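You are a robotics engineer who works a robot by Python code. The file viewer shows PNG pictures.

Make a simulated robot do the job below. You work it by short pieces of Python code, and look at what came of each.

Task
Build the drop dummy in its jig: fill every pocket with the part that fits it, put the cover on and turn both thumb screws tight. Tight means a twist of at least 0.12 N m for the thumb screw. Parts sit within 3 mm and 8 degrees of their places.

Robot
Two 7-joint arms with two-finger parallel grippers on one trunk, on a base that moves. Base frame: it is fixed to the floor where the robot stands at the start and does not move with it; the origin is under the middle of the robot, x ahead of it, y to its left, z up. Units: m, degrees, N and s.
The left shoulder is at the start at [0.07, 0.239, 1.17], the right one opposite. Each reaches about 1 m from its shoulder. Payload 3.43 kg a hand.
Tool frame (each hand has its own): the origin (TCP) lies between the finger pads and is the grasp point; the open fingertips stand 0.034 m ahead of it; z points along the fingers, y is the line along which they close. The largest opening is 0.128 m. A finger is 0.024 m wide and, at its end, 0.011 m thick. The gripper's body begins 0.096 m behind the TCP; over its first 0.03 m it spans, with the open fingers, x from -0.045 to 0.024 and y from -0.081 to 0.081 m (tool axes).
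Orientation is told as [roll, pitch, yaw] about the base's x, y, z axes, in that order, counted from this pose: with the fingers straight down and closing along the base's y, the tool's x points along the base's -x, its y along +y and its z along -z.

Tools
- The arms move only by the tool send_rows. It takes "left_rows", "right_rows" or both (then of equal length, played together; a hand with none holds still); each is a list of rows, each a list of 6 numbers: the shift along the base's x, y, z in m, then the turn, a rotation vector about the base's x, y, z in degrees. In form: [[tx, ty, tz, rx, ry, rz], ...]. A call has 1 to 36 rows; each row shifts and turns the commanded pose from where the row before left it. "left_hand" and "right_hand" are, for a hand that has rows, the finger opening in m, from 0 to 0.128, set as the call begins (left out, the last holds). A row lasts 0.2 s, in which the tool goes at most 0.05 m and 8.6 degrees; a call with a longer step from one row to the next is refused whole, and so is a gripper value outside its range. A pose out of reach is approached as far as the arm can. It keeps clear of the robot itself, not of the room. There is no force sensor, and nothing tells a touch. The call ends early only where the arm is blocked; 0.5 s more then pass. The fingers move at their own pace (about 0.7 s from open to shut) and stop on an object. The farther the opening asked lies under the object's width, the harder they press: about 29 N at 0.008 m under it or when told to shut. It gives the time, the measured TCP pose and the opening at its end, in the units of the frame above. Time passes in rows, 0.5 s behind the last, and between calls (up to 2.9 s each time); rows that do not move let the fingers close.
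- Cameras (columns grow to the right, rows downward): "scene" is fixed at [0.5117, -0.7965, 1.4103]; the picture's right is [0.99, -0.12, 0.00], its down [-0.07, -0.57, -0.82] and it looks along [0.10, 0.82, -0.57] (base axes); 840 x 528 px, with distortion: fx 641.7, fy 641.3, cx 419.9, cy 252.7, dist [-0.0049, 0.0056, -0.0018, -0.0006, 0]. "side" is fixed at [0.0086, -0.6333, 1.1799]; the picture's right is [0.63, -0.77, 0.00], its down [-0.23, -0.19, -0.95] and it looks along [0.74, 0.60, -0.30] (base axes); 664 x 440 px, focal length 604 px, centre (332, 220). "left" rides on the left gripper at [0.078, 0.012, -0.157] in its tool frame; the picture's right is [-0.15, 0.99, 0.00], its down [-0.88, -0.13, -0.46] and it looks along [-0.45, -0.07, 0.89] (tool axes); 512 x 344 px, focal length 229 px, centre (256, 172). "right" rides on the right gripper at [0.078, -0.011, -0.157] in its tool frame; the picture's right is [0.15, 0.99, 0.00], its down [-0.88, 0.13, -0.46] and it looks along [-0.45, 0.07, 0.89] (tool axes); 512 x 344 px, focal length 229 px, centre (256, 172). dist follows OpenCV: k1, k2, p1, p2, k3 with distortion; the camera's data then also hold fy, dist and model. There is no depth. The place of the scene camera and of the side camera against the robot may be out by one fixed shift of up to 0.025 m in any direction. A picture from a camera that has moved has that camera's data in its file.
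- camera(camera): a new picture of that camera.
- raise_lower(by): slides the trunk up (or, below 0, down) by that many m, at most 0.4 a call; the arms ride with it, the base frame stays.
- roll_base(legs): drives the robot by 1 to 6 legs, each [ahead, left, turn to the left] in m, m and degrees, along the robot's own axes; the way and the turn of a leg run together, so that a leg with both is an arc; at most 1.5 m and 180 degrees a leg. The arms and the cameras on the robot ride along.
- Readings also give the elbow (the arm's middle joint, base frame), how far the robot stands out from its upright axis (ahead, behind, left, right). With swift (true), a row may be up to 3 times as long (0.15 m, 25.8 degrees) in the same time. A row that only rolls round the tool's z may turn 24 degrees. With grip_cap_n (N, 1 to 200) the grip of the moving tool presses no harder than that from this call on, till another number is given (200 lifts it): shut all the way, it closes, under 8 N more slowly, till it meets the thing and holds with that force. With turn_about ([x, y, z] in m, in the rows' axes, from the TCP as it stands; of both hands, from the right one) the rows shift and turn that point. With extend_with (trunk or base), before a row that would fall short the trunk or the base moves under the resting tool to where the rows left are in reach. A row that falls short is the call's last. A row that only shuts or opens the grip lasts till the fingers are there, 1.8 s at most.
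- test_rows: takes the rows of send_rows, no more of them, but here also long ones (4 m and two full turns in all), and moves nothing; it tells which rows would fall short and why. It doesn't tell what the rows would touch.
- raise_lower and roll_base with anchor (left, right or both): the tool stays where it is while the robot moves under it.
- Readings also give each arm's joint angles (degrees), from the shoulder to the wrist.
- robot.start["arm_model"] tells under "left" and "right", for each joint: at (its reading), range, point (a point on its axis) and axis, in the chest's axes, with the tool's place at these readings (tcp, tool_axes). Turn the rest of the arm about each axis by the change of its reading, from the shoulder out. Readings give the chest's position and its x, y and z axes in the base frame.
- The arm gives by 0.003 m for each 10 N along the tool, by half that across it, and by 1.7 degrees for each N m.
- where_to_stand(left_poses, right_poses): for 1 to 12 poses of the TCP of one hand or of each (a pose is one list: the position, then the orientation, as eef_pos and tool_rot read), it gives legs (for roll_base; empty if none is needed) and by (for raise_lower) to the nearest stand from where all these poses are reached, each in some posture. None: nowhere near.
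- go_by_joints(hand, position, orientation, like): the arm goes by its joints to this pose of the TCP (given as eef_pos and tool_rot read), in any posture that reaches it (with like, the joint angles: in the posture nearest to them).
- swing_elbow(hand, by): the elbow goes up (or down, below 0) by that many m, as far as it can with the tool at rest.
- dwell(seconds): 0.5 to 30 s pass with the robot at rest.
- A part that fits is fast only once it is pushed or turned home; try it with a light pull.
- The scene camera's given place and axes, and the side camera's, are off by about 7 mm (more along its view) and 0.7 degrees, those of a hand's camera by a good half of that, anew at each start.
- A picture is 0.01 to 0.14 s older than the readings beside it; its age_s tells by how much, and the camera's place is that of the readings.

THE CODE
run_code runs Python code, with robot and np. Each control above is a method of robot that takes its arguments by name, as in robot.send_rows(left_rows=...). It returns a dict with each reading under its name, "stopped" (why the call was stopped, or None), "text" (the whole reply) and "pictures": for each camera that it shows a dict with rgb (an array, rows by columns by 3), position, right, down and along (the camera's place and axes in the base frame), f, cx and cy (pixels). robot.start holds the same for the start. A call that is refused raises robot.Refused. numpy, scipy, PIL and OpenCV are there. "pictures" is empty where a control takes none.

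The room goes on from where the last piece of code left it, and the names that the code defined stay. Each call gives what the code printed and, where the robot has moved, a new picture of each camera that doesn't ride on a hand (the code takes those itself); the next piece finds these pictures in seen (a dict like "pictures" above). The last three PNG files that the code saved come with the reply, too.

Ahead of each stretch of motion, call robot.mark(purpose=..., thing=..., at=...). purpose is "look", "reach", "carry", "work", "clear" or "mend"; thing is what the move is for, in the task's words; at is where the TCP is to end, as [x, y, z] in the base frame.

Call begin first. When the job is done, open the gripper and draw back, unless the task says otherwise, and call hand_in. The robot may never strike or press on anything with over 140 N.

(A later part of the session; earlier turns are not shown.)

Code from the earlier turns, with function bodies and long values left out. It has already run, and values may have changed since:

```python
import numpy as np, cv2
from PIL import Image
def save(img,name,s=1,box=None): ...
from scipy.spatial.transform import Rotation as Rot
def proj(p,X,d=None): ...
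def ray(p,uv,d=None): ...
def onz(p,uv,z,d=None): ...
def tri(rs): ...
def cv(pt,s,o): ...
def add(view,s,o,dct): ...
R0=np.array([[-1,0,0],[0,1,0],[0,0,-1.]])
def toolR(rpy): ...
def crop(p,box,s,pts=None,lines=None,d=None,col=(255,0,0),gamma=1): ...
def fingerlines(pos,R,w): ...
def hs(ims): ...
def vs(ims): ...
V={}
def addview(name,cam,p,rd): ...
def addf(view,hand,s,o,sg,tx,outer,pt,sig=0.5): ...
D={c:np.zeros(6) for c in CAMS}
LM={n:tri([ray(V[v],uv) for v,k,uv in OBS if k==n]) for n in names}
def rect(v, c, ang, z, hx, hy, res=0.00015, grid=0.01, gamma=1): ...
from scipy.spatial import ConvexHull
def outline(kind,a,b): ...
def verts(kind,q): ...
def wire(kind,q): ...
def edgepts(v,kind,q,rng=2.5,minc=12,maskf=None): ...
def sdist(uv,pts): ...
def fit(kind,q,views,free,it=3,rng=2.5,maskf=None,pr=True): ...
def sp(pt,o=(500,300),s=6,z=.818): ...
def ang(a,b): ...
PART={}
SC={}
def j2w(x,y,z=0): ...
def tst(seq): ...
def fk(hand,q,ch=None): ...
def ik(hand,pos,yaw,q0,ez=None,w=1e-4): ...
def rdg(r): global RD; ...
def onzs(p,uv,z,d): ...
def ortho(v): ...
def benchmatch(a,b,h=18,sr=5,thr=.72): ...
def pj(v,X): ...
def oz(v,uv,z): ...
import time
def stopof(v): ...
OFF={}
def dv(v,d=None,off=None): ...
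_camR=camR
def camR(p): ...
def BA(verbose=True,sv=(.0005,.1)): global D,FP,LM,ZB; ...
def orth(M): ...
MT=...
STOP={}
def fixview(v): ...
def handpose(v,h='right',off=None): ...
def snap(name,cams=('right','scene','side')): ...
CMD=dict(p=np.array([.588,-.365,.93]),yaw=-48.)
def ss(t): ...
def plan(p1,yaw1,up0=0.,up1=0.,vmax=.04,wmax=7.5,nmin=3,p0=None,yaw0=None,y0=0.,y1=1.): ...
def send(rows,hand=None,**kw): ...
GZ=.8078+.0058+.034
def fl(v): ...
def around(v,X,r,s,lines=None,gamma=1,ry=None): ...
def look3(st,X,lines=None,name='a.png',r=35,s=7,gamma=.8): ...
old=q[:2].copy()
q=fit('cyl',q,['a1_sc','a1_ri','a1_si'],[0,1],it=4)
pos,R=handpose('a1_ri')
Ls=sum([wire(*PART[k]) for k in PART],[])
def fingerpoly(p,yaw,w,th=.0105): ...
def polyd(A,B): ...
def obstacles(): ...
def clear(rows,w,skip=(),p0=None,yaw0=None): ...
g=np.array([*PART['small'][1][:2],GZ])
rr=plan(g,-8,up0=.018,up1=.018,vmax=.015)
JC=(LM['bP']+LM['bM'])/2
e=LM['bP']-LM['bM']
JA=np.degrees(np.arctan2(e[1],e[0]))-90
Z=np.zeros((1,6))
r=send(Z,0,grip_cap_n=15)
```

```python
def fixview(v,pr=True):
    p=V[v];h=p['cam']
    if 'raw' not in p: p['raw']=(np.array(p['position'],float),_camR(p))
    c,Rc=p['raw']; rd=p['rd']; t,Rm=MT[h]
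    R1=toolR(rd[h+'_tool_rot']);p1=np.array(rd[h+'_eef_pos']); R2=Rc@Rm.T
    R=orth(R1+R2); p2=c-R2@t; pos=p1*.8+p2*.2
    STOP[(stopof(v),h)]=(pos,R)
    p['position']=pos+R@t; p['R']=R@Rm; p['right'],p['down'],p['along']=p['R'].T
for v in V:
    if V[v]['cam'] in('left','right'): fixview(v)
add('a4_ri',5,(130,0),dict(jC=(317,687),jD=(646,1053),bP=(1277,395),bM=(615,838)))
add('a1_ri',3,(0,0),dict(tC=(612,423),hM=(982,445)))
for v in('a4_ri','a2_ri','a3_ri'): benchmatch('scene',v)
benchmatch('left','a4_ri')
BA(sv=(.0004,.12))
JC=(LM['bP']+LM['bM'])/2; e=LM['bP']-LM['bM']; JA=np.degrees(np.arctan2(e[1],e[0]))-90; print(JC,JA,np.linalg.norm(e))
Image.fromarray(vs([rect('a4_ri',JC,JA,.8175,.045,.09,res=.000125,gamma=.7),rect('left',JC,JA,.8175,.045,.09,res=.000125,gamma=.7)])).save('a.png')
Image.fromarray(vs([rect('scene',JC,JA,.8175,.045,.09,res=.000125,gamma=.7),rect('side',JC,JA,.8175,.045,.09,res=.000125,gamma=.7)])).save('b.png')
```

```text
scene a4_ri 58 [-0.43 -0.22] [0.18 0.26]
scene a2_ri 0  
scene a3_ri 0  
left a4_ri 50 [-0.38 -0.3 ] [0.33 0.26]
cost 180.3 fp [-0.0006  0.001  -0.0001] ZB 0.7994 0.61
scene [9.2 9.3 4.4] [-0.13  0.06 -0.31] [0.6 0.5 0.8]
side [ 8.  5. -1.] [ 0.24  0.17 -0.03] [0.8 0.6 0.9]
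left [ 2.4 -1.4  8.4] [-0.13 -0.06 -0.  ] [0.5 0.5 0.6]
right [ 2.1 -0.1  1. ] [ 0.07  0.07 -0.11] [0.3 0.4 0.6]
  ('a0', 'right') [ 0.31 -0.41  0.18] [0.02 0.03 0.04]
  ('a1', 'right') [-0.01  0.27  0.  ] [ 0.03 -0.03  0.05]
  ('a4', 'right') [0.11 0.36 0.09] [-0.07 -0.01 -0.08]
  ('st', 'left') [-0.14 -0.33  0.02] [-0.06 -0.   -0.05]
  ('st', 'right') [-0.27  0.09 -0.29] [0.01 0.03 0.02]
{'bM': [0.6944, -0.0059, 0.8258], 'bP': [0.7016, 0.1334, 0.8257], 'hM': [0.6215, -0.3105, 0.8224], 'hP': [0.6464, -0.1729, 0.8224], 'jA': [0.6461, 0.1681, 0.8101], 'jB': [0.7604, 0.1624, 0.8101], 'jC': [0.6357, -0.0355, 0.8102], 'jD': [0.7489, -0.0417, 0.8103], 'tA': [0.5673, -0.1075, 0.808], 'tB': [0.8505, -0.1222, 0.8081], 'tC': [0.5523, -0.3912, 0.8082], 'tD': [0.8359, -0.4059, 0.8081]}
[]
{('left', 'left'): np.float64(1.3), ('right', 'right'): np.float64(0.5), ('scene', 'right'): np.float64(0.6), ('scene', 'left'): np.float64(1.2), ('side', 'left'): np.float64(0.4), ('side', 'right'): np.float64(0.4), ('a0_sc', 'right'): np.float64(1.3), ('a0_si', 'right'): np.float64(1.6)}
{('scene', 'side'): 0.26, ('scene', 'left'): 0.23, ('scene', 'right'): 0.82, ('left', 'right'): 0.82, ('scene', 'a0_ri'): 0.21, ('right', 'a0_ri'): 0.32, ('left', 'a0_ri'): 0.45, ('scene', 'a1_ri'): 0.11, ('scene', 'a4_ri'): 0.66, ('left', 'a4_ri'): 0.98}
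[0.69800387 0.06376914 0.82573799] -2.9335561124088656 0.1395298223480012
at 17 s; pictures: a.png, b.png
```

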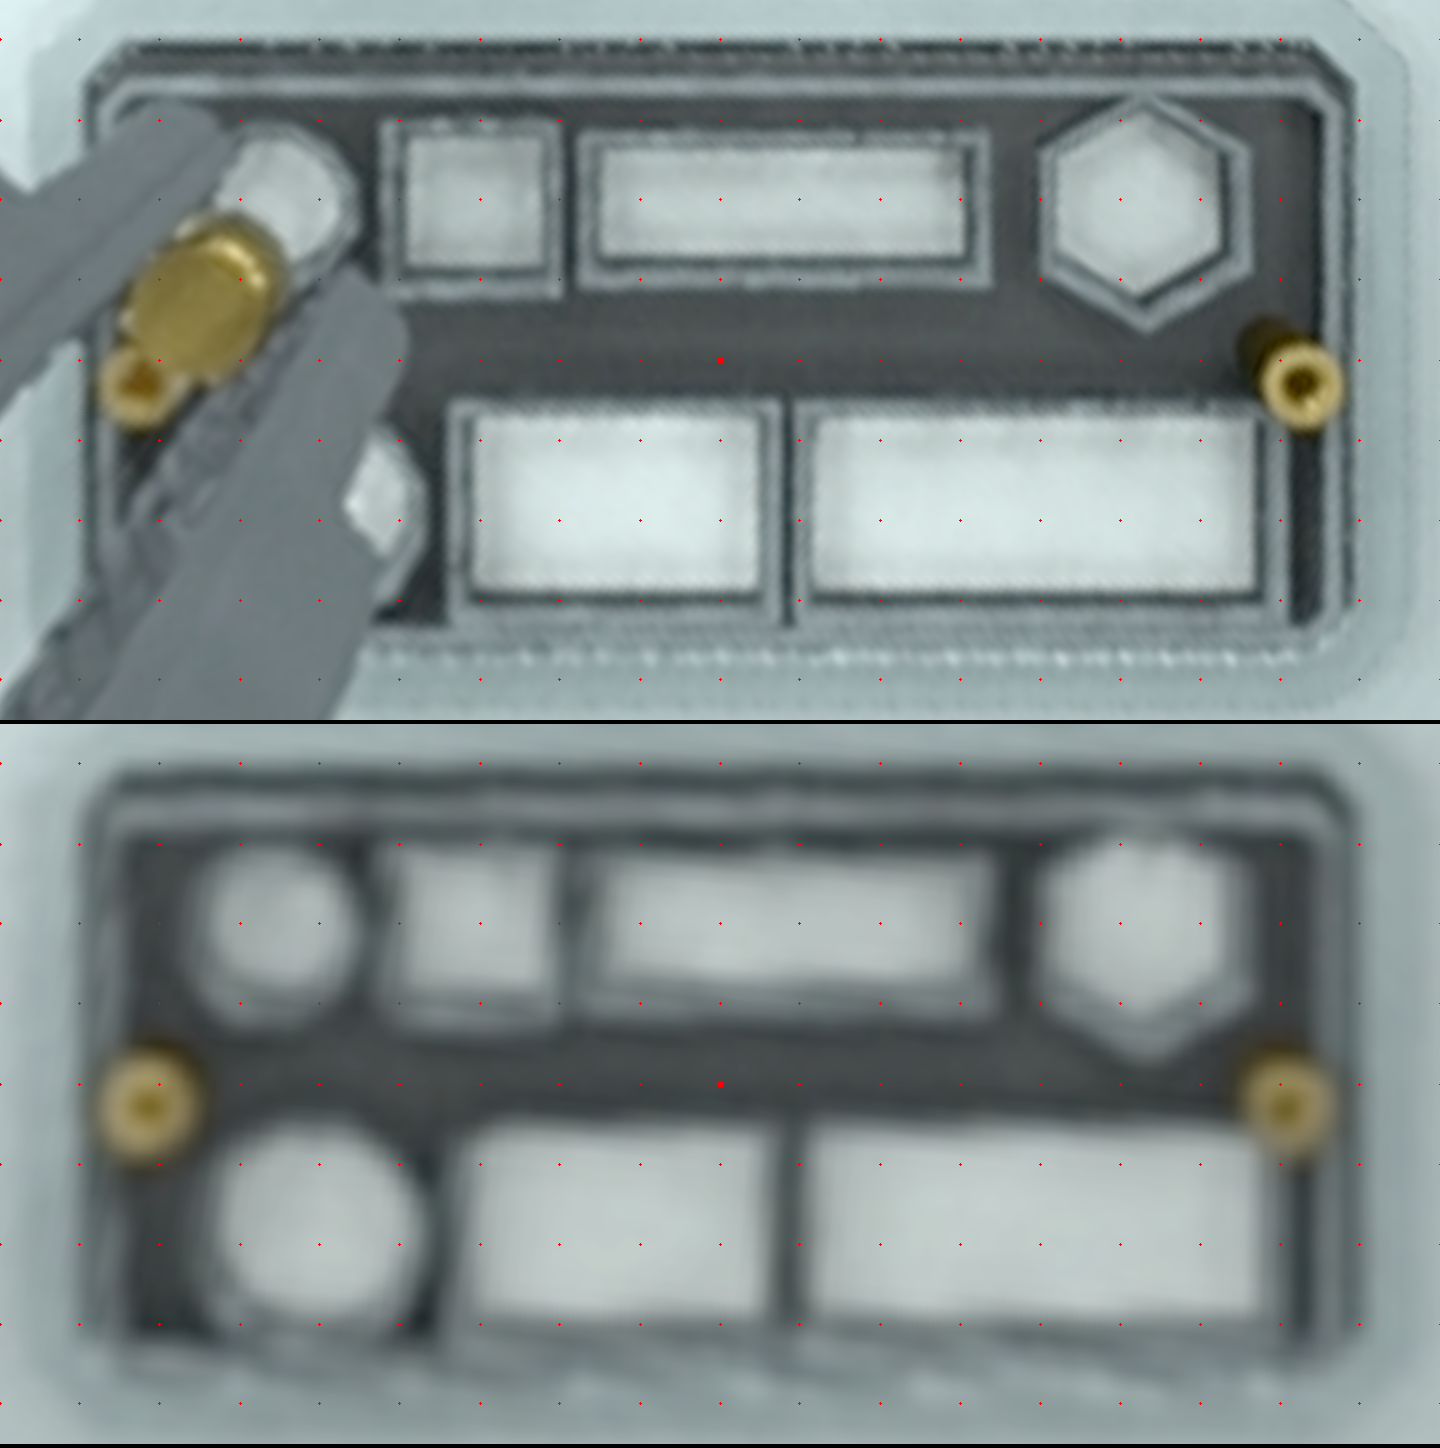

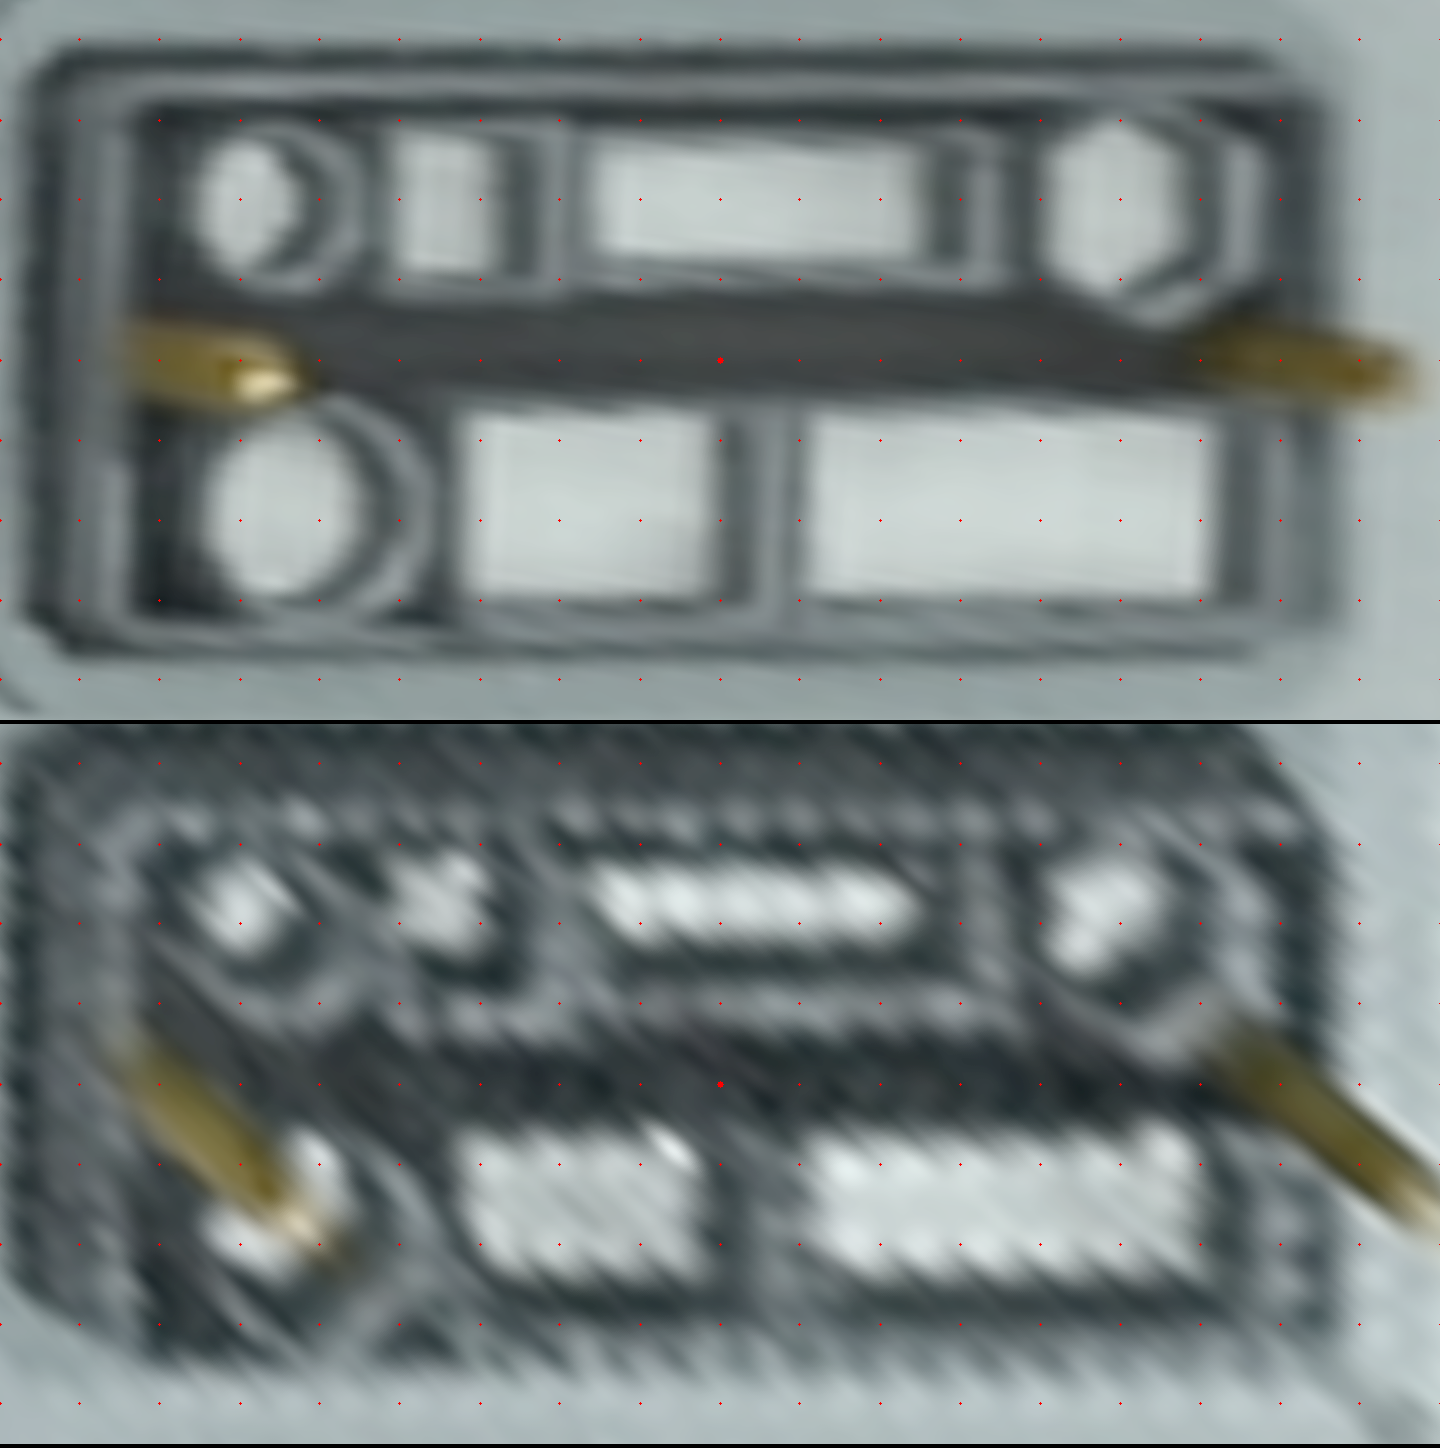

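```python
KIND={k:PART[k][0] for k in PART}
SIZE=dict(small=(.016,0),G=(.0168,.0168),bar=(.014,.046),hex=(.021,0),big=(.023,0),rec=(.0228,.036),bat=(.0226,.056))
PK=list(SIZE)
J=dict(cx=JC[0],cy=JC[1],ang=JA,zf=.8135,zw=.8172,zr=.8185,zb=.8257,zs=.8135,cl=.0008,t=.0019,ra=.0708,rb=.1548,rt=.002,sa=.076,sb=.16,bd=.0102,bs=.14,xn=-.0188,xf=.0188,
       small=-.0558,G=-.031,bar=.0081,hex=.0533,big=-.0508,rec=-.0131,bat=.0402)
def jw(J,o,z):
    a=np.radians(J['ang']); o=np.atleast_2d(o)@np.array([[np.cos(a),np.sin(a)],[-np.sin(a),np.cos(a)]])+[J['cx'],J['cy']]
    return np.c_[o,np.full(len(o),z)]
def pcen(J,k): return np.array([J['xn'] if k in('small','G','bar','hex') else J['xf'],J[k]])
def pout(J,k,grow):
    o=outline(KIND[k],SIZE[k][0]+2*grow,SIZE[k][1]+2*grow)
    if k=='hex': o=o[:,::-1]
    if KIND[k]=='cyl': o=o[::2]
    return o+pcen(J,k)
def octo(a,b,c): a/=2;b/=2; return np.array([[a,b-c],[a-c,b],[-a+c,b],[-a,b-c],[-a,-b+c],[-a+c,-b],[a-c,-b],[a,-b+c]])
def sides(A,B): return [np.array([A[i-1],A[i],B[i],B[i-1]]) for i in range(len(A))]
def jigfaces(J):
    F=[]
    so=octo(J['sa'],J['sb'],.004); ro=octo(J['ra'],J['rb'],.003); ri=octo(J['ra']-2*J['rt'],J['rb']-2*J['rt'],.002)
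    F+=[(1,f) for f in sides(jw(J,so,J['zs']-.001),jw(J,so,J['zs']))]+[(1,jw(J,so,J['zs'])),(2,jw(J,ri,J['zf']))]
    for k in PK: F.append((3,jw(J,pout(J,k,J['cl']),J['zf'])))
    for k in PK:
        for g,c in((J['cl'],4),(J['cl']+J['t'],5)):
            o=pout(J,k,g); F+=[(c,f) for f in sides(jw(J,o,J['zf']),jw(J,o,J['zw']))]
    for o in(ro,ri): F+=[(6,f) for f in sides(jw(J,o,J['zf']),jw(J,o,J['zr']))]
    for k in PK: F+=[(7,f) for f in sides(jw(J,pout(J,k,J['cl']),J['zw']),jw(J,pout(J,k,J['cl']+J['t']),J['zw']))]
    F+=[(8,f) for f in sides(jw(J,ro,J['zr']),jw(J,ri,J['zr']))]
    for sg in(1,-1):
        o=outline('cyl',J['bd'],0)[::2]+[0,sg*J['bs']/2]
        F+=[(9,f) for f in sides(jw(J,o,J['zf']),jw(J,o,J['zb']))]+[(10,jw(J,o,J['zb'])),(11,jw(J,outline('cyl',.0045,0)[::2]+[0,sg*J['bs']/2],J['zb']))]
    return F
SS=6
BLUR={'scene':.6,'side':.5,'left':.95,'right':.6}
def raster(v,F,box,d=None):
    x0,y0,x1,y1=box; lab=np.zeros(((y1-y0)*SS,(x1-x0)*SS),np.uint8)
    allp=proj(V[v],np.concatenate([f for c,f in F]),dv(v) if d is None else d); allp=(((allp-[x0,y0])*SS-.5)*16).round().astype(np.int32); i=0
    for c,f in F:
        cv2.fillConvexPoly(lab,allp[i:i+len(f)],int(c),cv2.LINE_8,4); i+=len(f)
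    return lab
def basis(v,lab,cls):
    h,w=lab.shape[0]//SS,lab.shape[1]//SS
    return np.stack([cv2.GaussianBlur(cv2.resize((lab==c).view(np.uint8)*np.uint8(255),(w,h),interpolation=cv2.INTER_AREA).astype(np.float32)/255,(0,0),BLUR[V[v]['cam']]) for c in cls],-1)
def hullmask(v,box,sets,grow=0):
    x0,y0,x1,y1=box; m=np.zeros((y1-y0,x1-x0),np.uint8)
    for X in sets:
        uv=pj(v,X)-[x0,y0]-.5; cv2.fillConvexPoly(m,(uv[ConvexHull(uv).vertices]*16).round().astype(np.int32),1,cv2.LINE_8,4)
    if grow: m=cv2.dilate(m,np.ones((2*grow+1,2*grow+1),np.uint8))
    return m.astype(bool)
def fingersets(v):
    pos,R=handpose(v); w=V[v]['rd']['right_width']; out=[]
    for sg in(1,-1):
        for (za,zb_,ta,tb,hw) in((.034,-.012,.0115,.0115,.012),(-.008,-.1,.016,.028,.0135)):
            out.append(np.array([[x,sg*(w/2+y),z] for x in(hw,-hw) for z,t in((za,ta),(zb_,tb)) for y in(.0003,t)])@R.T+pos)
    out.append(np.array([[x,y,z] for x in(-.045,.024) for y in(-.081,.081) for z in(-.092,-.11)])@R.T+pos)
    return out
def boxof(v,X,m=2):
    uv=pj(v,X);H,W=V[v]['rgb'].shape[:2]
    return (max(0,int(uv[:,0].min())-m),max(0,int(uv[:,1].min())-m),min(W,int(uv[:,0].max())+m+1),min(H,int(uv[:,1].max())+m+1))
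def photores(v,F,box,mask,cls,d=None,show=False):
    B=basis(v,raster(v,F,box,d),cls); x0,y0,x1,y1=box; I=V[v]['rgb'][y0:y1,x0:x1].astype(np.float32)
    A=B[mask]; y=I[mask]; co=np.linalg.solve(A.T@A+1e-2*np.eye(len(cls)),A.T@y+1e-2*100)
    if show: return np.vstack([I*(.5+.5*mask[...,None]),np.clip(B@co,0,255)]).astype(np.uint8)
    return (A@co-y).ravel()
def gn(fun,x,steps,it=5,prior=None,hub=12.):
    x=np.array(x,float);x0=x.copy();steps=np.array(steps,float)
    for _ in range(it):
        r=fun(x); Jm=np.stack([(fun(x+np.eye(len(x))[i]*steps[i])-fun(x-np.eye(len(x))[i]*steps[i]))/2 for i in range(len(x))],1).astype(float)
        w=1/(1+(r/hub)**2); H=(Jm*w[:,None]).T@Jm/400; g=(Jm*w[:,None]).T@r/400
        if prior is not None: H=H+np.diag((steps/prior)**2); g=g+(x-x0)/steps*(steps/prior)**2
        dx=-np.linalg.solve(H+1e-3*np.eye(len(x)),g); x+=np.clip(dx,-4,4)*steps
        if np.abs(dx).max()<.08: break
    r=fun(x); return x,float(np.sqrt((r**2).mean())),np.sqrt(np.diag(np.linalg.inv(H+1e-6*np.eye(len(x)))))*steps
def jigmask(v,extra=()):
    reg=jw(J,octo(.081,.165,.005),.8135); box=boxof(v,np.r_[reg,reg+[0,0,.012]])
    m=hullmask(v,box,[reg])
    if (stopof(v),'right') in STOP and stopof(v)!='st' or v=='right': m&=~hullmask(v,box,fingersets(v),2)
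    if len(extra): m&=~hullmask(v,box,extra,2)
    return box,m
pos,R=handpose('a4_ri'); heldv=verts('cyl',[0,0,0,.017,0,.0285,.011])@R.T+pos
JV={v:jigmask(v,[heldv] if v=='a4_ri' else ()) for v in('a4_ri','left','scene','side')}
keys=[k for k in J if k not in('bs',)]
def fun(x):
    JJ=dict(J);JJ.update(zip(keys,x));F=jigfaces(JJ)
    return np.concatenate([photores(v,F,*JV[v],range(12)) for v in JV])
t0=time.time()
x,rms,sd=gn(fun,[J[k] for k in keys],[.15 if k=='ang' else .00025 for k in keys],it=4)
J.update(zip(keys,x)); print(time.time()-t0,rms); print({k:(round(float(J[k]),5),round(float(s*1e3),2)) for k,s in zip(keys,sd)})
ims=[photores(v,jigfaces(J),*JV[v],range(12),show=True) for v in JV]
save(hs(ims),'a.png',3)
```

```text
12.098398447036743 14.78351373331177
{'cx': (0.69788, 0.02), 'cy': (0.06378, 0.02), 'ang': (-2.98433, 9.07), 'zf': (0.81365, 0.04), 'zw': (0.81765, 0.03), 'zr': (0.81821, 0.03), 'zb': (0.82549, 0.07), 'zs': (0.81345, 0.03), 'cl': (0.00015, 0.01), 't': (0.00252, 0.02), 'ra': (0.0708, 0.05), 'rb': (0.15482, 0.06), 'rt': (0.00209, 0.03), 'sa': (0.07692, 0.04), 'sb': (0.16167, 0.05), 'bd': (0.00953, 0.07), 'xn': (-0.01873, 0.02), 'xf': (0.01924, 0.02), 'small': (-0.05583, 0.05), 'G': (-0.03101, 0.04), 'bar': (0.00815, 0.04), 'hex': (0.05318, 0.03), 'big': (-0.05086, 0.05), 'rec': (-0.01299, 0.04), 'bat': (0.04004, 0.03)}
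at 17 s; pictures: a.png
```

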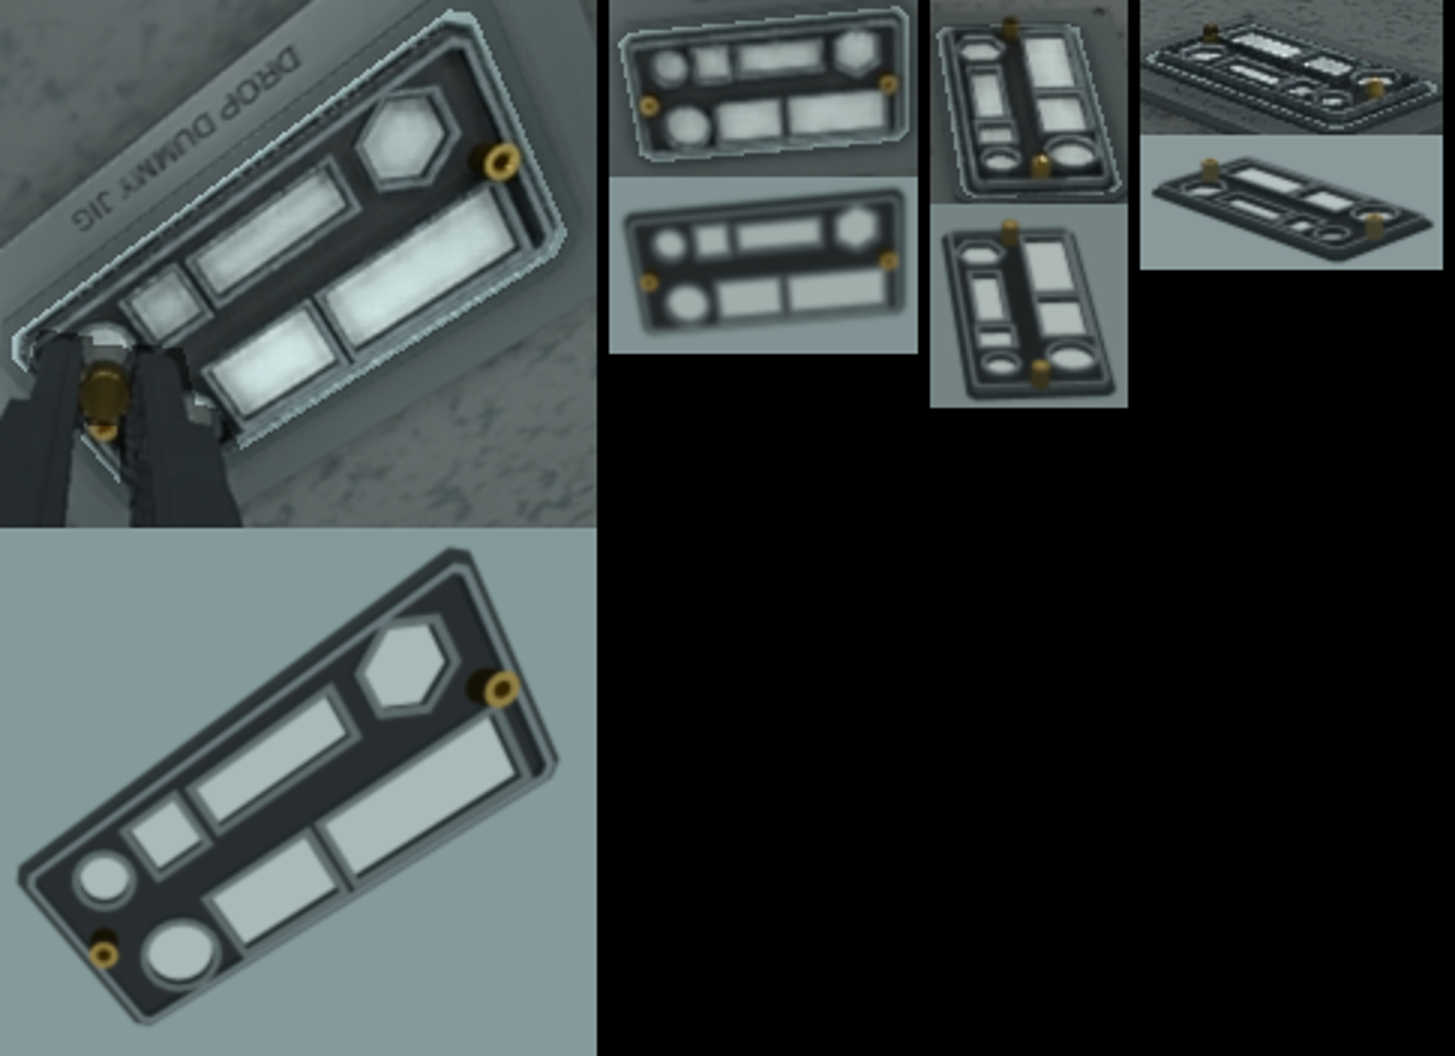

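```python
J['bd']=.01
PLACED={}
def prismfaces(W,c,cam=None):
    n=len(W)//2; B,T=W[:n],W[n:]
    if n>20: B,T=B[::2],T[::2]; n=len(B)
    S=sides(B,T); cen=W.mean(0); out=[]
    for i,f in enumerate(S):
        nn=np.cross(f[1]-f[0],f[2]-f[1]); nn*=np.sign(nn@(f.mean(0)-cen))
        if cam is None or nn@(cam-f.mean(0))>0: out.append((c+1+(i%2 if n<10 else 0),f))
    return out+[(c,T)]
def placedfaces(v):
    F=[];cam=V[v]['position']
    for i,k in enumerate(sorted(PLACED,key=lambda k:-np.linalg.norm(np.array(PLACED[k][:2])-cam[:2]))): F+=prismfaces(verts(KIND[k],PLACED[k]),15+3*PK.index(k),cam)
    return F
PH=.011
def heldverts(k,h,pose):
    # h=(x,y,angle,zbottom) in the tool frame; the part's 'a' axis lies along tool y at angle 0
    W=verts(KIND[k],[h[0],h[1],90+h[2],*SIZE[k],h[3],-PH]); return W@pose[1].T+pose[0]
def localize(st,k=None,h=None,show='a.png',fith=True):
    v=st+'_ri'; key=(st,'right'); OFF.setdefault(key,np.zeros(6))
    ex=[heldverts(k,h,handpose(v))] if k else []
    box,m=jigmask(v,ex); F=jigfaces(J)+placedfaces(v); cls=sorted({0}|{c for c,f in F})
    def fun(x): return photores(v,F,box,m,cls,d=dv(v,off={key:x}))
    x,rms,sd=gn(fun,np.zeros(6),[.0002]*3+[np.radians(.06)]*3,it=5,prior=np.array([.0004]*3+[np.radians(.12)]*3)/6)
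    OFF[key]=x; pos,R=handpose(v)
    print('off',(x[:3]*1e3).round(2),np.degrees(x[3:]).round(2),'rms',round(rms,1),'true-cmd',((pos-CMD['p'])*1e3).round(2),'rpy',Rot.from_matrix(R@R0.T).as_euler('xyz',degrees=True).round(2))
    if k and fith:
        W=heldverts(k,h,(pos,R)); b2=boxof(v,W,5); m2=hullmask(v,b2,[W],3)&~hullmask(v,b2,fingersets(v),0); cam=V[v]['position']; cls2=cls+[12,13,14]
        fr=[0,1] if KIND[k]=='cyl' else [0,1,2]
        def mk(x): hh=np.array(h,float);hh[fr]=x;return hh
        def fun2(x): return photores(v,F+prismfaces(heldverts(k,mk(x),(pos,R)),12,cam),b2,m2,cls2)
        x,rms,sd=gn(fun2,np.array(h)[fr],np.array([.0002,.0002,.6])[fr],it=6,prior=np.array([.002,.0003,1])[fr]/3)
        h=mk(x); print('held',np.round(h,4),'rms',round(rms,1),sd.round(4))
    return h
def pocketerr(st,k,h):
    pos,R=handpose(st+'_ri'); b=pos+R@[h[0],h[1],h[3]]; c=jw(J,pcen(J,k),J['zf'])[0]
    a=R@[-np.sin(np.radians(h[2])),np.cos(np.radians(h[2])),0]; an=np.degrees(np.arctan2(a[1],a[0]))-J['ang']
    per={'cyl':None,'hex':60,'box':90}[KIND[k]]
    if k=='hex': an-=30
    da=0 if per is None else (an+per/2)%per-per/2
    print('part-pocket mm',((b-c)*1e3).round(2),'deg',round(da,2)); return b-c,da
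def pocketlines(k): 
    o=jw(J,pout(J,k,.0007),J['zw']); return [np.r_[o,o[:1]]]
def closed(W):
    n=len(W)//2; return [np.r_[W[:n],W[:1]],np.r_[W[n:],W[n:n+1]]]
h=np.array([0,0,0,.8473-.8079])
h=localize('a4','small',h); e,da=pocketerr('a4','small',h)
ims=[around(v,handpose(v)[0]-[0,0,.03],30,9,closed(heldverts('small',h,handpose(v)))+pocketlines('small'),.8) for v in('a3_ri','a4_ri')]
Image.fromarray(hs(ims)).save('a.png')
```

```text
off [0.21 0.19 0.04] [ 0.01  0.01 -0.01] rms 16.8 true-cmd [ 0.42  0.21 -0.21] rpy [  0.15  -0.18 -47.98]
held [-0.0017 -0.0001  0.      0.0394] rms 15.2 [0.0001 0.0001]
part-pocket mm [ 2.05 -1.27 25.04] deg 0
at 17 s; pictures: a.png
```

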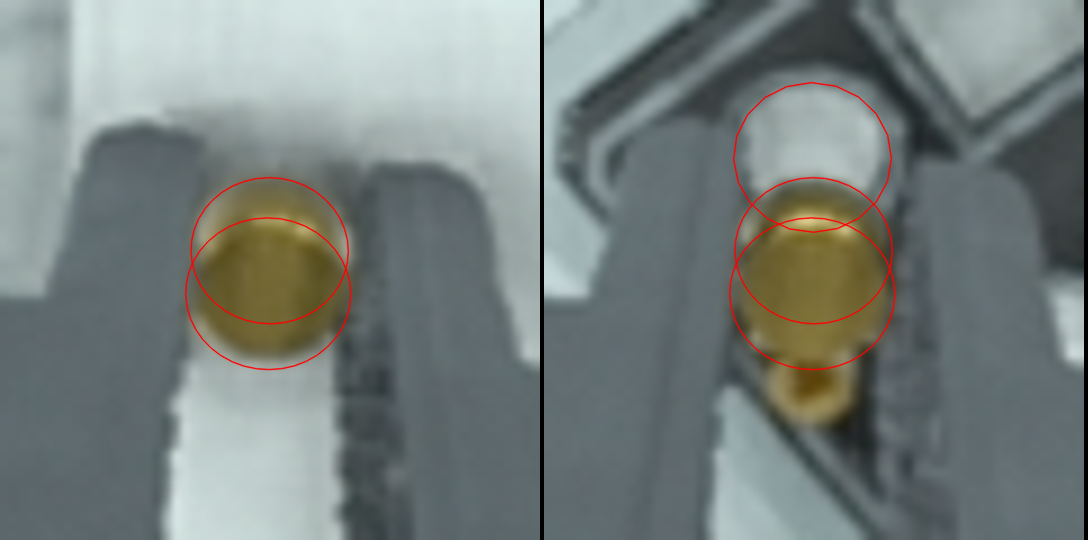

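```python
ims=[]
for v in('a2_ri','a3_ri','a4_ri'):
    ims.append(crop(V[v],(233,135,273,175),12,lines=closed(heldverts('small',[-.001,0,0,.0394],handpose(v))),d=dv(v),gamma=.8))
ims2=[]
for v in('a2_ri','a3_ri','a4_ri'):
    I=V[v]['rgb'].astype(float); ch=(I[...,0]+I[...,1])/2-I[...,2]
    print(v,ch[140:170,250:256].mean(1).round(0)); print(I[140:170,250:256].mean((1,2)).round(0))
for v in('a2_si','a3_si'): ims2.append(crop(V[v],(464,335,504,375),12,lines=closed(heldverts('small',[-.001,0,0,.0394],handpose(v))),d=dv(v),gamma=.8))
v='a4_sc';ims2.append(around(v,handpose(v)[0]-[0,0,.034],20,12,closed(heldverts('small',[-.001,0,0,.0394],handpose(v))),.7))
Image.fromarray(vs([hs(ims),hs(ims2)])).save('a.png')
print(pj('a4_ri',heldverts('small',[-.001,0,0,.0394],handpose('a4_ri')))[:,1].reshape(2,-1).min(1),pj('a4_ri',heldverts('small',[-.001,0,0,.0394],handpose('a4_ri')))[:,1].max())
```

```text
a2_ri [-6. -6. -5.  1. 14. 29. 44. 58. 73. 82. 81. 76. 72. 70. 69. 69. 68. 68.
 67. 67. 67. 66. 61. 47. 25.  6. -4. -6. -6. -7.]
[157. 146. 148. 143. 106.  89.  90.  95. 122. 136. 106.  95.  96.  96.
  95.  93.  91.  91.  90.  90.  90.  90.  90.  94. 124. 158. 169. 171.
 178. 179.]
a3_ri [-6. -6. -4. -1.  8. 21. 34. 44. 54. 62. 63. 59. 56. 54. 53. 54. 53. 53.
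 52. 52. 52. 52. 48. 38. 21.  6. -3. -6. -6. -6.]
[128. 116. 113. 105.  93.  79.  77.  79.  84. 105.  84.  70.  71.  71.
  72.  72.  71.  70.  70.  69.  70.  70.  66.  64.  85. 137. 154. 153.
 156. 159.]
a4_ri [-6. -7. -7. -5.  0. 12. 25. 40. 59. 73. 74. 67. 60. 58. 57. 57. 57. 57.
 57. 58. 59. 60. 60. 58. 55. 53. 52. 54. 57. 58.]
[162. 171. 173. 172. 150.  86.  64.  63.  88. 142. 107.  74.  76.  74.
  75.  76.  76.  75.  76.  78.  79.  82.  80.  83.  84.  70.  57.  57.
  64.  88.]
[144.0764558  148.51692691] 165.42232588981824
at 17 s; pictures: a.png
```

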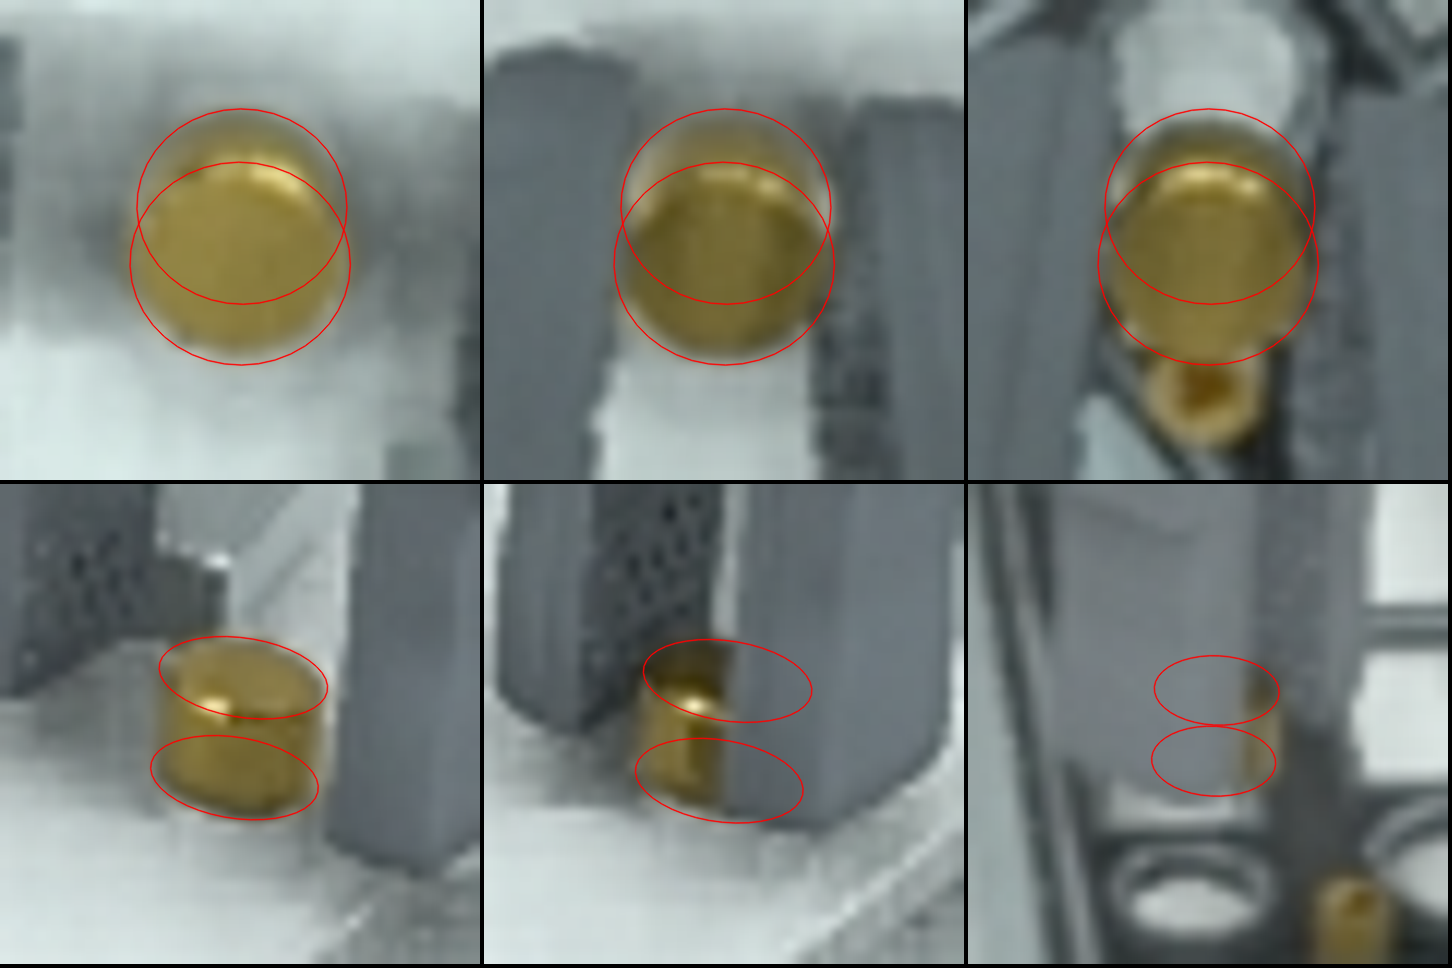

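```python
h=np.array([-.0011,0,0,.0394]); e,da=pocketerr('a4','small',h)
send(plan(CMD['p']-e+[0,0,.0055],CMD['yaw'],vmax=.008))
snap('a5'); localize('a5','small',h,fith=False); e,da=pocketerr('a5','small',h)
look3('a5',handpose('a5_ri')[0]-[0,0,.034],closed(heldverts('small',h,handpose('a5_ri')))+pocketlines('small'),r=25,s=10)
```

```text
part-pocket mm [ 1.74 -0.79 25.04] deg 0
t 18.0 stopped None R [0.6755, 0.0096, 0.8588] [0.1, -0.1, -47.9] w 0.0151 q [79.0, 9.6, -83.1, 74.0, -102.2, 91.6, -68.5]
   cmd [0.675  0.0096 0.8588] -48.0 rows 4 read-cmd mm [ 0.5 -0.   0. ]
    ["right joints allow a turn about the tool's z of: [250.0, -100.0]"]
off [-0.34 -0.42 -0.07] [-0.02 -0.07 -0.07] rms 15.8 true-cmd [ 0.28 -0.26 -0.24] rpy [  0.16  -0.27 -47.99]
part-pocket mm [-0.09 -0.52  5.48] deg 0
at 18 s; pictures: scene, side, a.png
```

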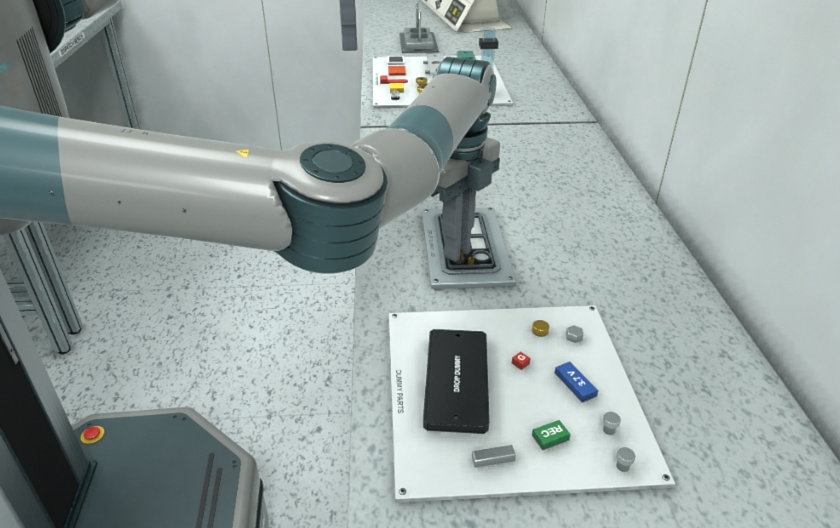

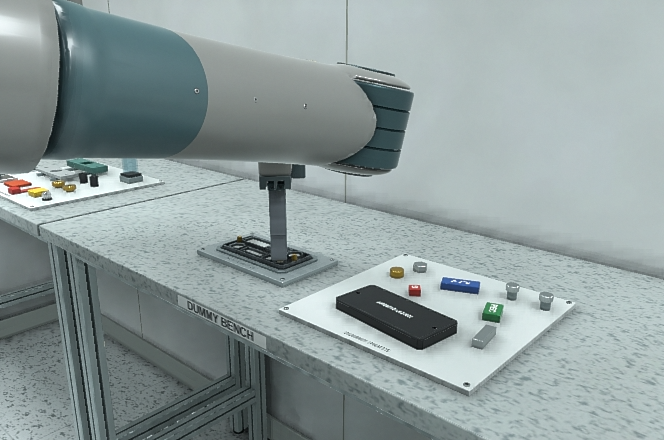

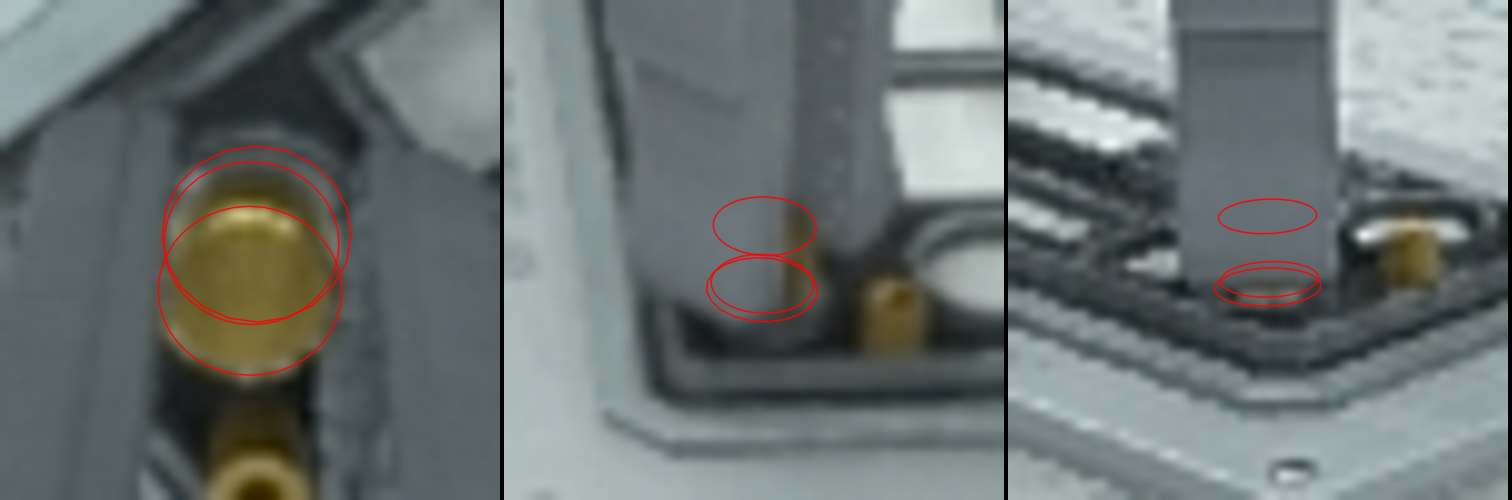

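```python
h=np.array([-.0014,0,0,.0394]); e,da=pocketerr('a5','small',h)
def insert_rows(e,da,extra=.0007,lat=1.):
    dz=-e[2]-extra; l=-e[:2]*lat
    return np.array([[*(l*.8),dz*.08,0,0,-da*.8],[*(l*.2),dz*.22,0,0,-da*.2],[0,0,dz*.3,0,0,0],[0,0,dz*.27,0,0,0],[0,0,dz*.13,0,0,0]])
send(insert_rows(e,da))
snap('a6'); localize('a6','small',h,fith=False); e,da=pocketerr('a6','small',h)
look3('a6',handpose('a6_ri')[0]-[0,0,.034],closed(heldverts('small',h,handpose('a6_ri')))+pocketlines('small'),r=25,s=10)
```

```text
part-pocket mm [ 0.11 -0.74  5.48] deg 0
t 19.1 stopped None R [0.6746, 0.0092, 0.854] [0.1, -0.2, -47.9] w 0.0151 q [78.6, 9.5, -83.3, 73.8, -102.5, 91.2, -68.6]
   cmd [0.6748 0.0104 0.8526] -48.0 rows 5 read-cmd mm [-0.2 -1.2  1.4]
    ["right joints allow a turn about the tool's z of: [250.0, -100.0]"]
off [ 0.39  0.12 -0.37] [-0.03  0.   -0.02] rms 18.6 true-cmd [ 0.13 -0.76  0.62] rpy [  0.13  -0.26 -47.99]
part-pocket mm [-0.17 -0.5   0.16] deg 0
at 19 s; pictures: scene, side, a.png
```

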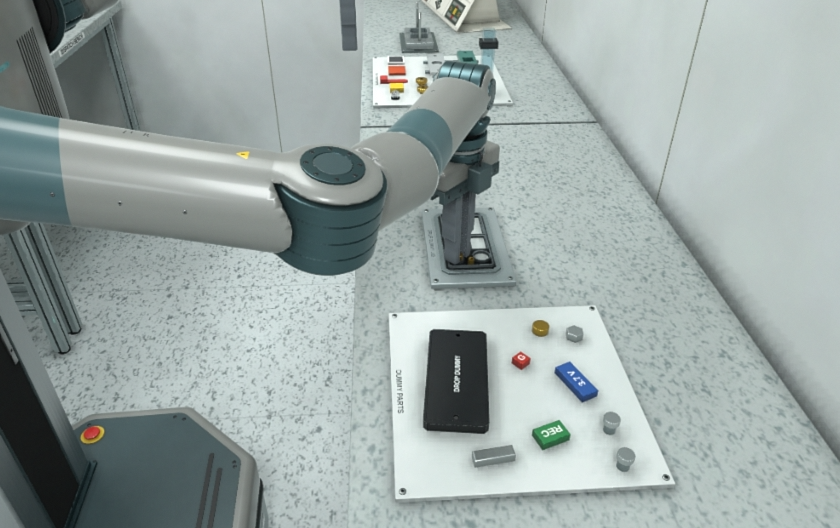

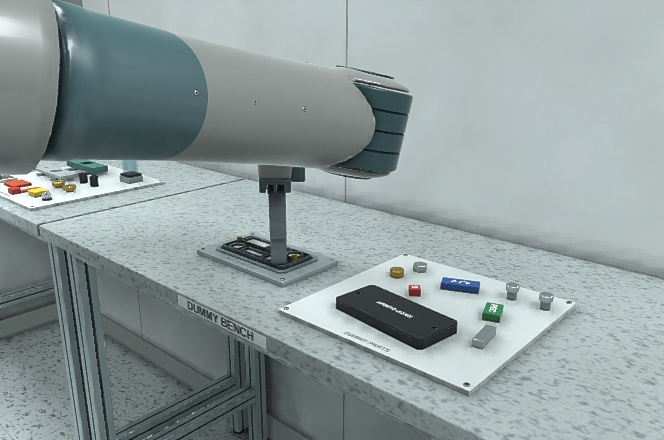

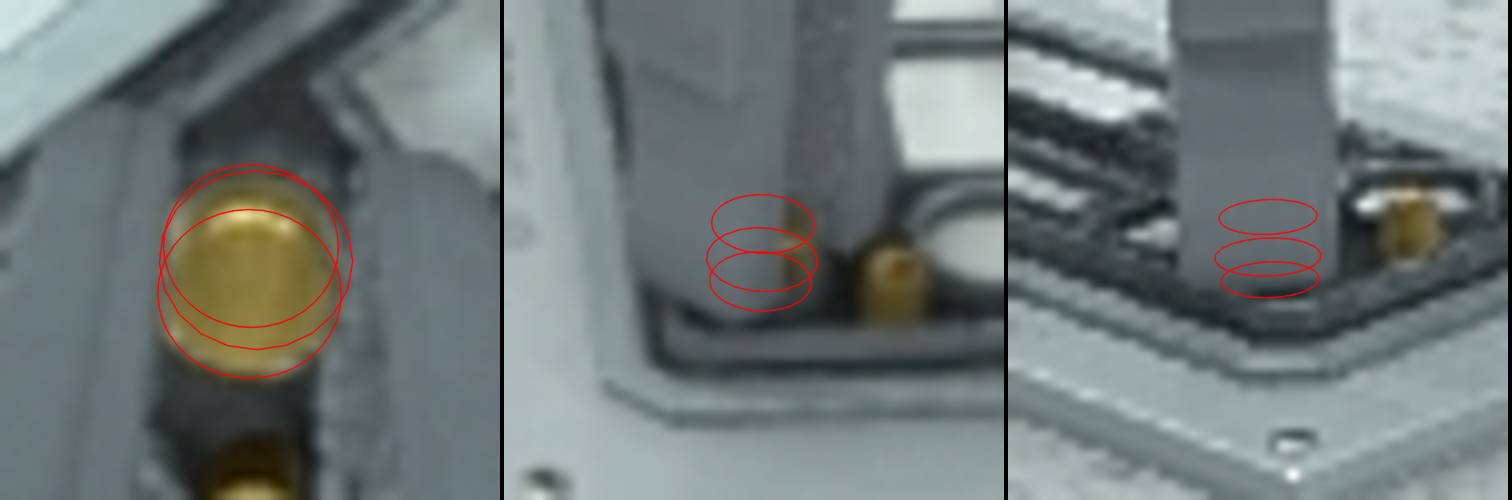

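```python
def setplaced(k,ang=None):
    c=jw(J,pcen(J,k),J['zf'])[0]; q=[c[0],c[1],J['ang']+(30 if k=='hex' else 0),*SIZE[k],J['zf'],PH]
    PLACED[k]=np.array(q); PART[k]=(KIND[k],np.array(q))
def checkpart(k,st,views=('sc','si')):
    q=PART[k][1]
    try:
        vv=[st+'_'+c for c in views if len(edgepts(st+'_'+c,KIND[k],q))>15]
        q2=fit(KIND[k],q,vv,[0,1] if KIND[k]=='cyl' else [0,1,2],it=2,pr=False); print(k,'shift',vv,((q2-q)[:2]*1e3).round(2),round((q2-q)[2],2))
    except Exception as ex: print(k,'not seen',ex)
def reach(k,yaw,w,prev,name,st,off=0.,wrel=None,gz=None):
    q=PART[k][1]; g=np.array([q[0],q[1],GZ if gz is None else gz])+toolR([0,0,yaw])@[-off,0,0]
    if wrel is None:
        rr=plan(g,yaw,up0=.055,up1=.055)
        if clear(rr,w)<.0012: print('too close'); return
        robot.mark(purpose='clear',thing=prev,at=CMD['p'].round(4).tolist())
        send(Z,w)
    else:
        r0=plan(CMD['p']+[0,0,.014],CMD['yaw'],vmax=.008)
        rr=plan(g,yaw,up0=.035,up1=.055,p0=CMD['p']+[0,0,.014])
        if clear(r0,wrel)<.0008 or clear(rr,w,p0=CMD['p']+[0,0,.014])<.002: print('too close'); return
        robot.mark(purpose='clear',thing=prev,at=(CMD['p']+[0,0,.014]).round(4).tolist())
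        send(np.r_[Z,r0],wrel)
    robot.mark(purpose='reach',thing=name,at=g.round(4).tolist())
    send(rr,None if wrel is None else w)
    snap(st)
    look3(st,[*q[:2],.815],wire(*PART[k])+fl(st+'_ri'),r=35,s=7)
    Image.fromarray(hs([crop(V[st+'_sc'],(425,200,510,285),8,gamma=.8),crop(V[st+'_si'],(212,225,322,285),8,gamma=.8)])).save('b.png')
setplaced('small'); checkpart('big','a6')
reach('big',-70,.035,'small brass disc','large brass disc','b0')
```

```text
big shift ['a6_sc', 'a6_si'] [ 0.02 -0.25] 0.0
clear mm {'small': 9.7, 'bM': 10.2, 'big': 6.7, 'hex': 7.7}
t 19.7 stopped None R [0.6746, 0.009, 0.8536] [-0.4, 0.1, -48.0] w 0.0348 q [78.6, 9.3, -83.3, 73.1, -102.1, 91.4, -69.1]
   cmd [0.6748 0.0104 0.8526] -48.0 rows 1 read-cmd mm [-0.2 -1.4  1. ]
    ["right joints allow a turn about the tool's z of: [250.0, -100.0]"]
t 22.0 stopped None R [0.7627, -0.1624, 0.8475] [0.0, 0.1, -70.2] w 0.0348 q [79.2, 19.6, -81.4, 59.6, -101.2, 88.8, -70.6]
   cmd [ 0.7632 -0.1618  0.8476] -70.0 rows 9 read-cmd mm [-0.5 -0.6 -0.1]
    ["right joints allow a turn about the tool's z of: [250.0, -100.0]"]
at 22 s; pictures: scene, side, a.png, b.png
```

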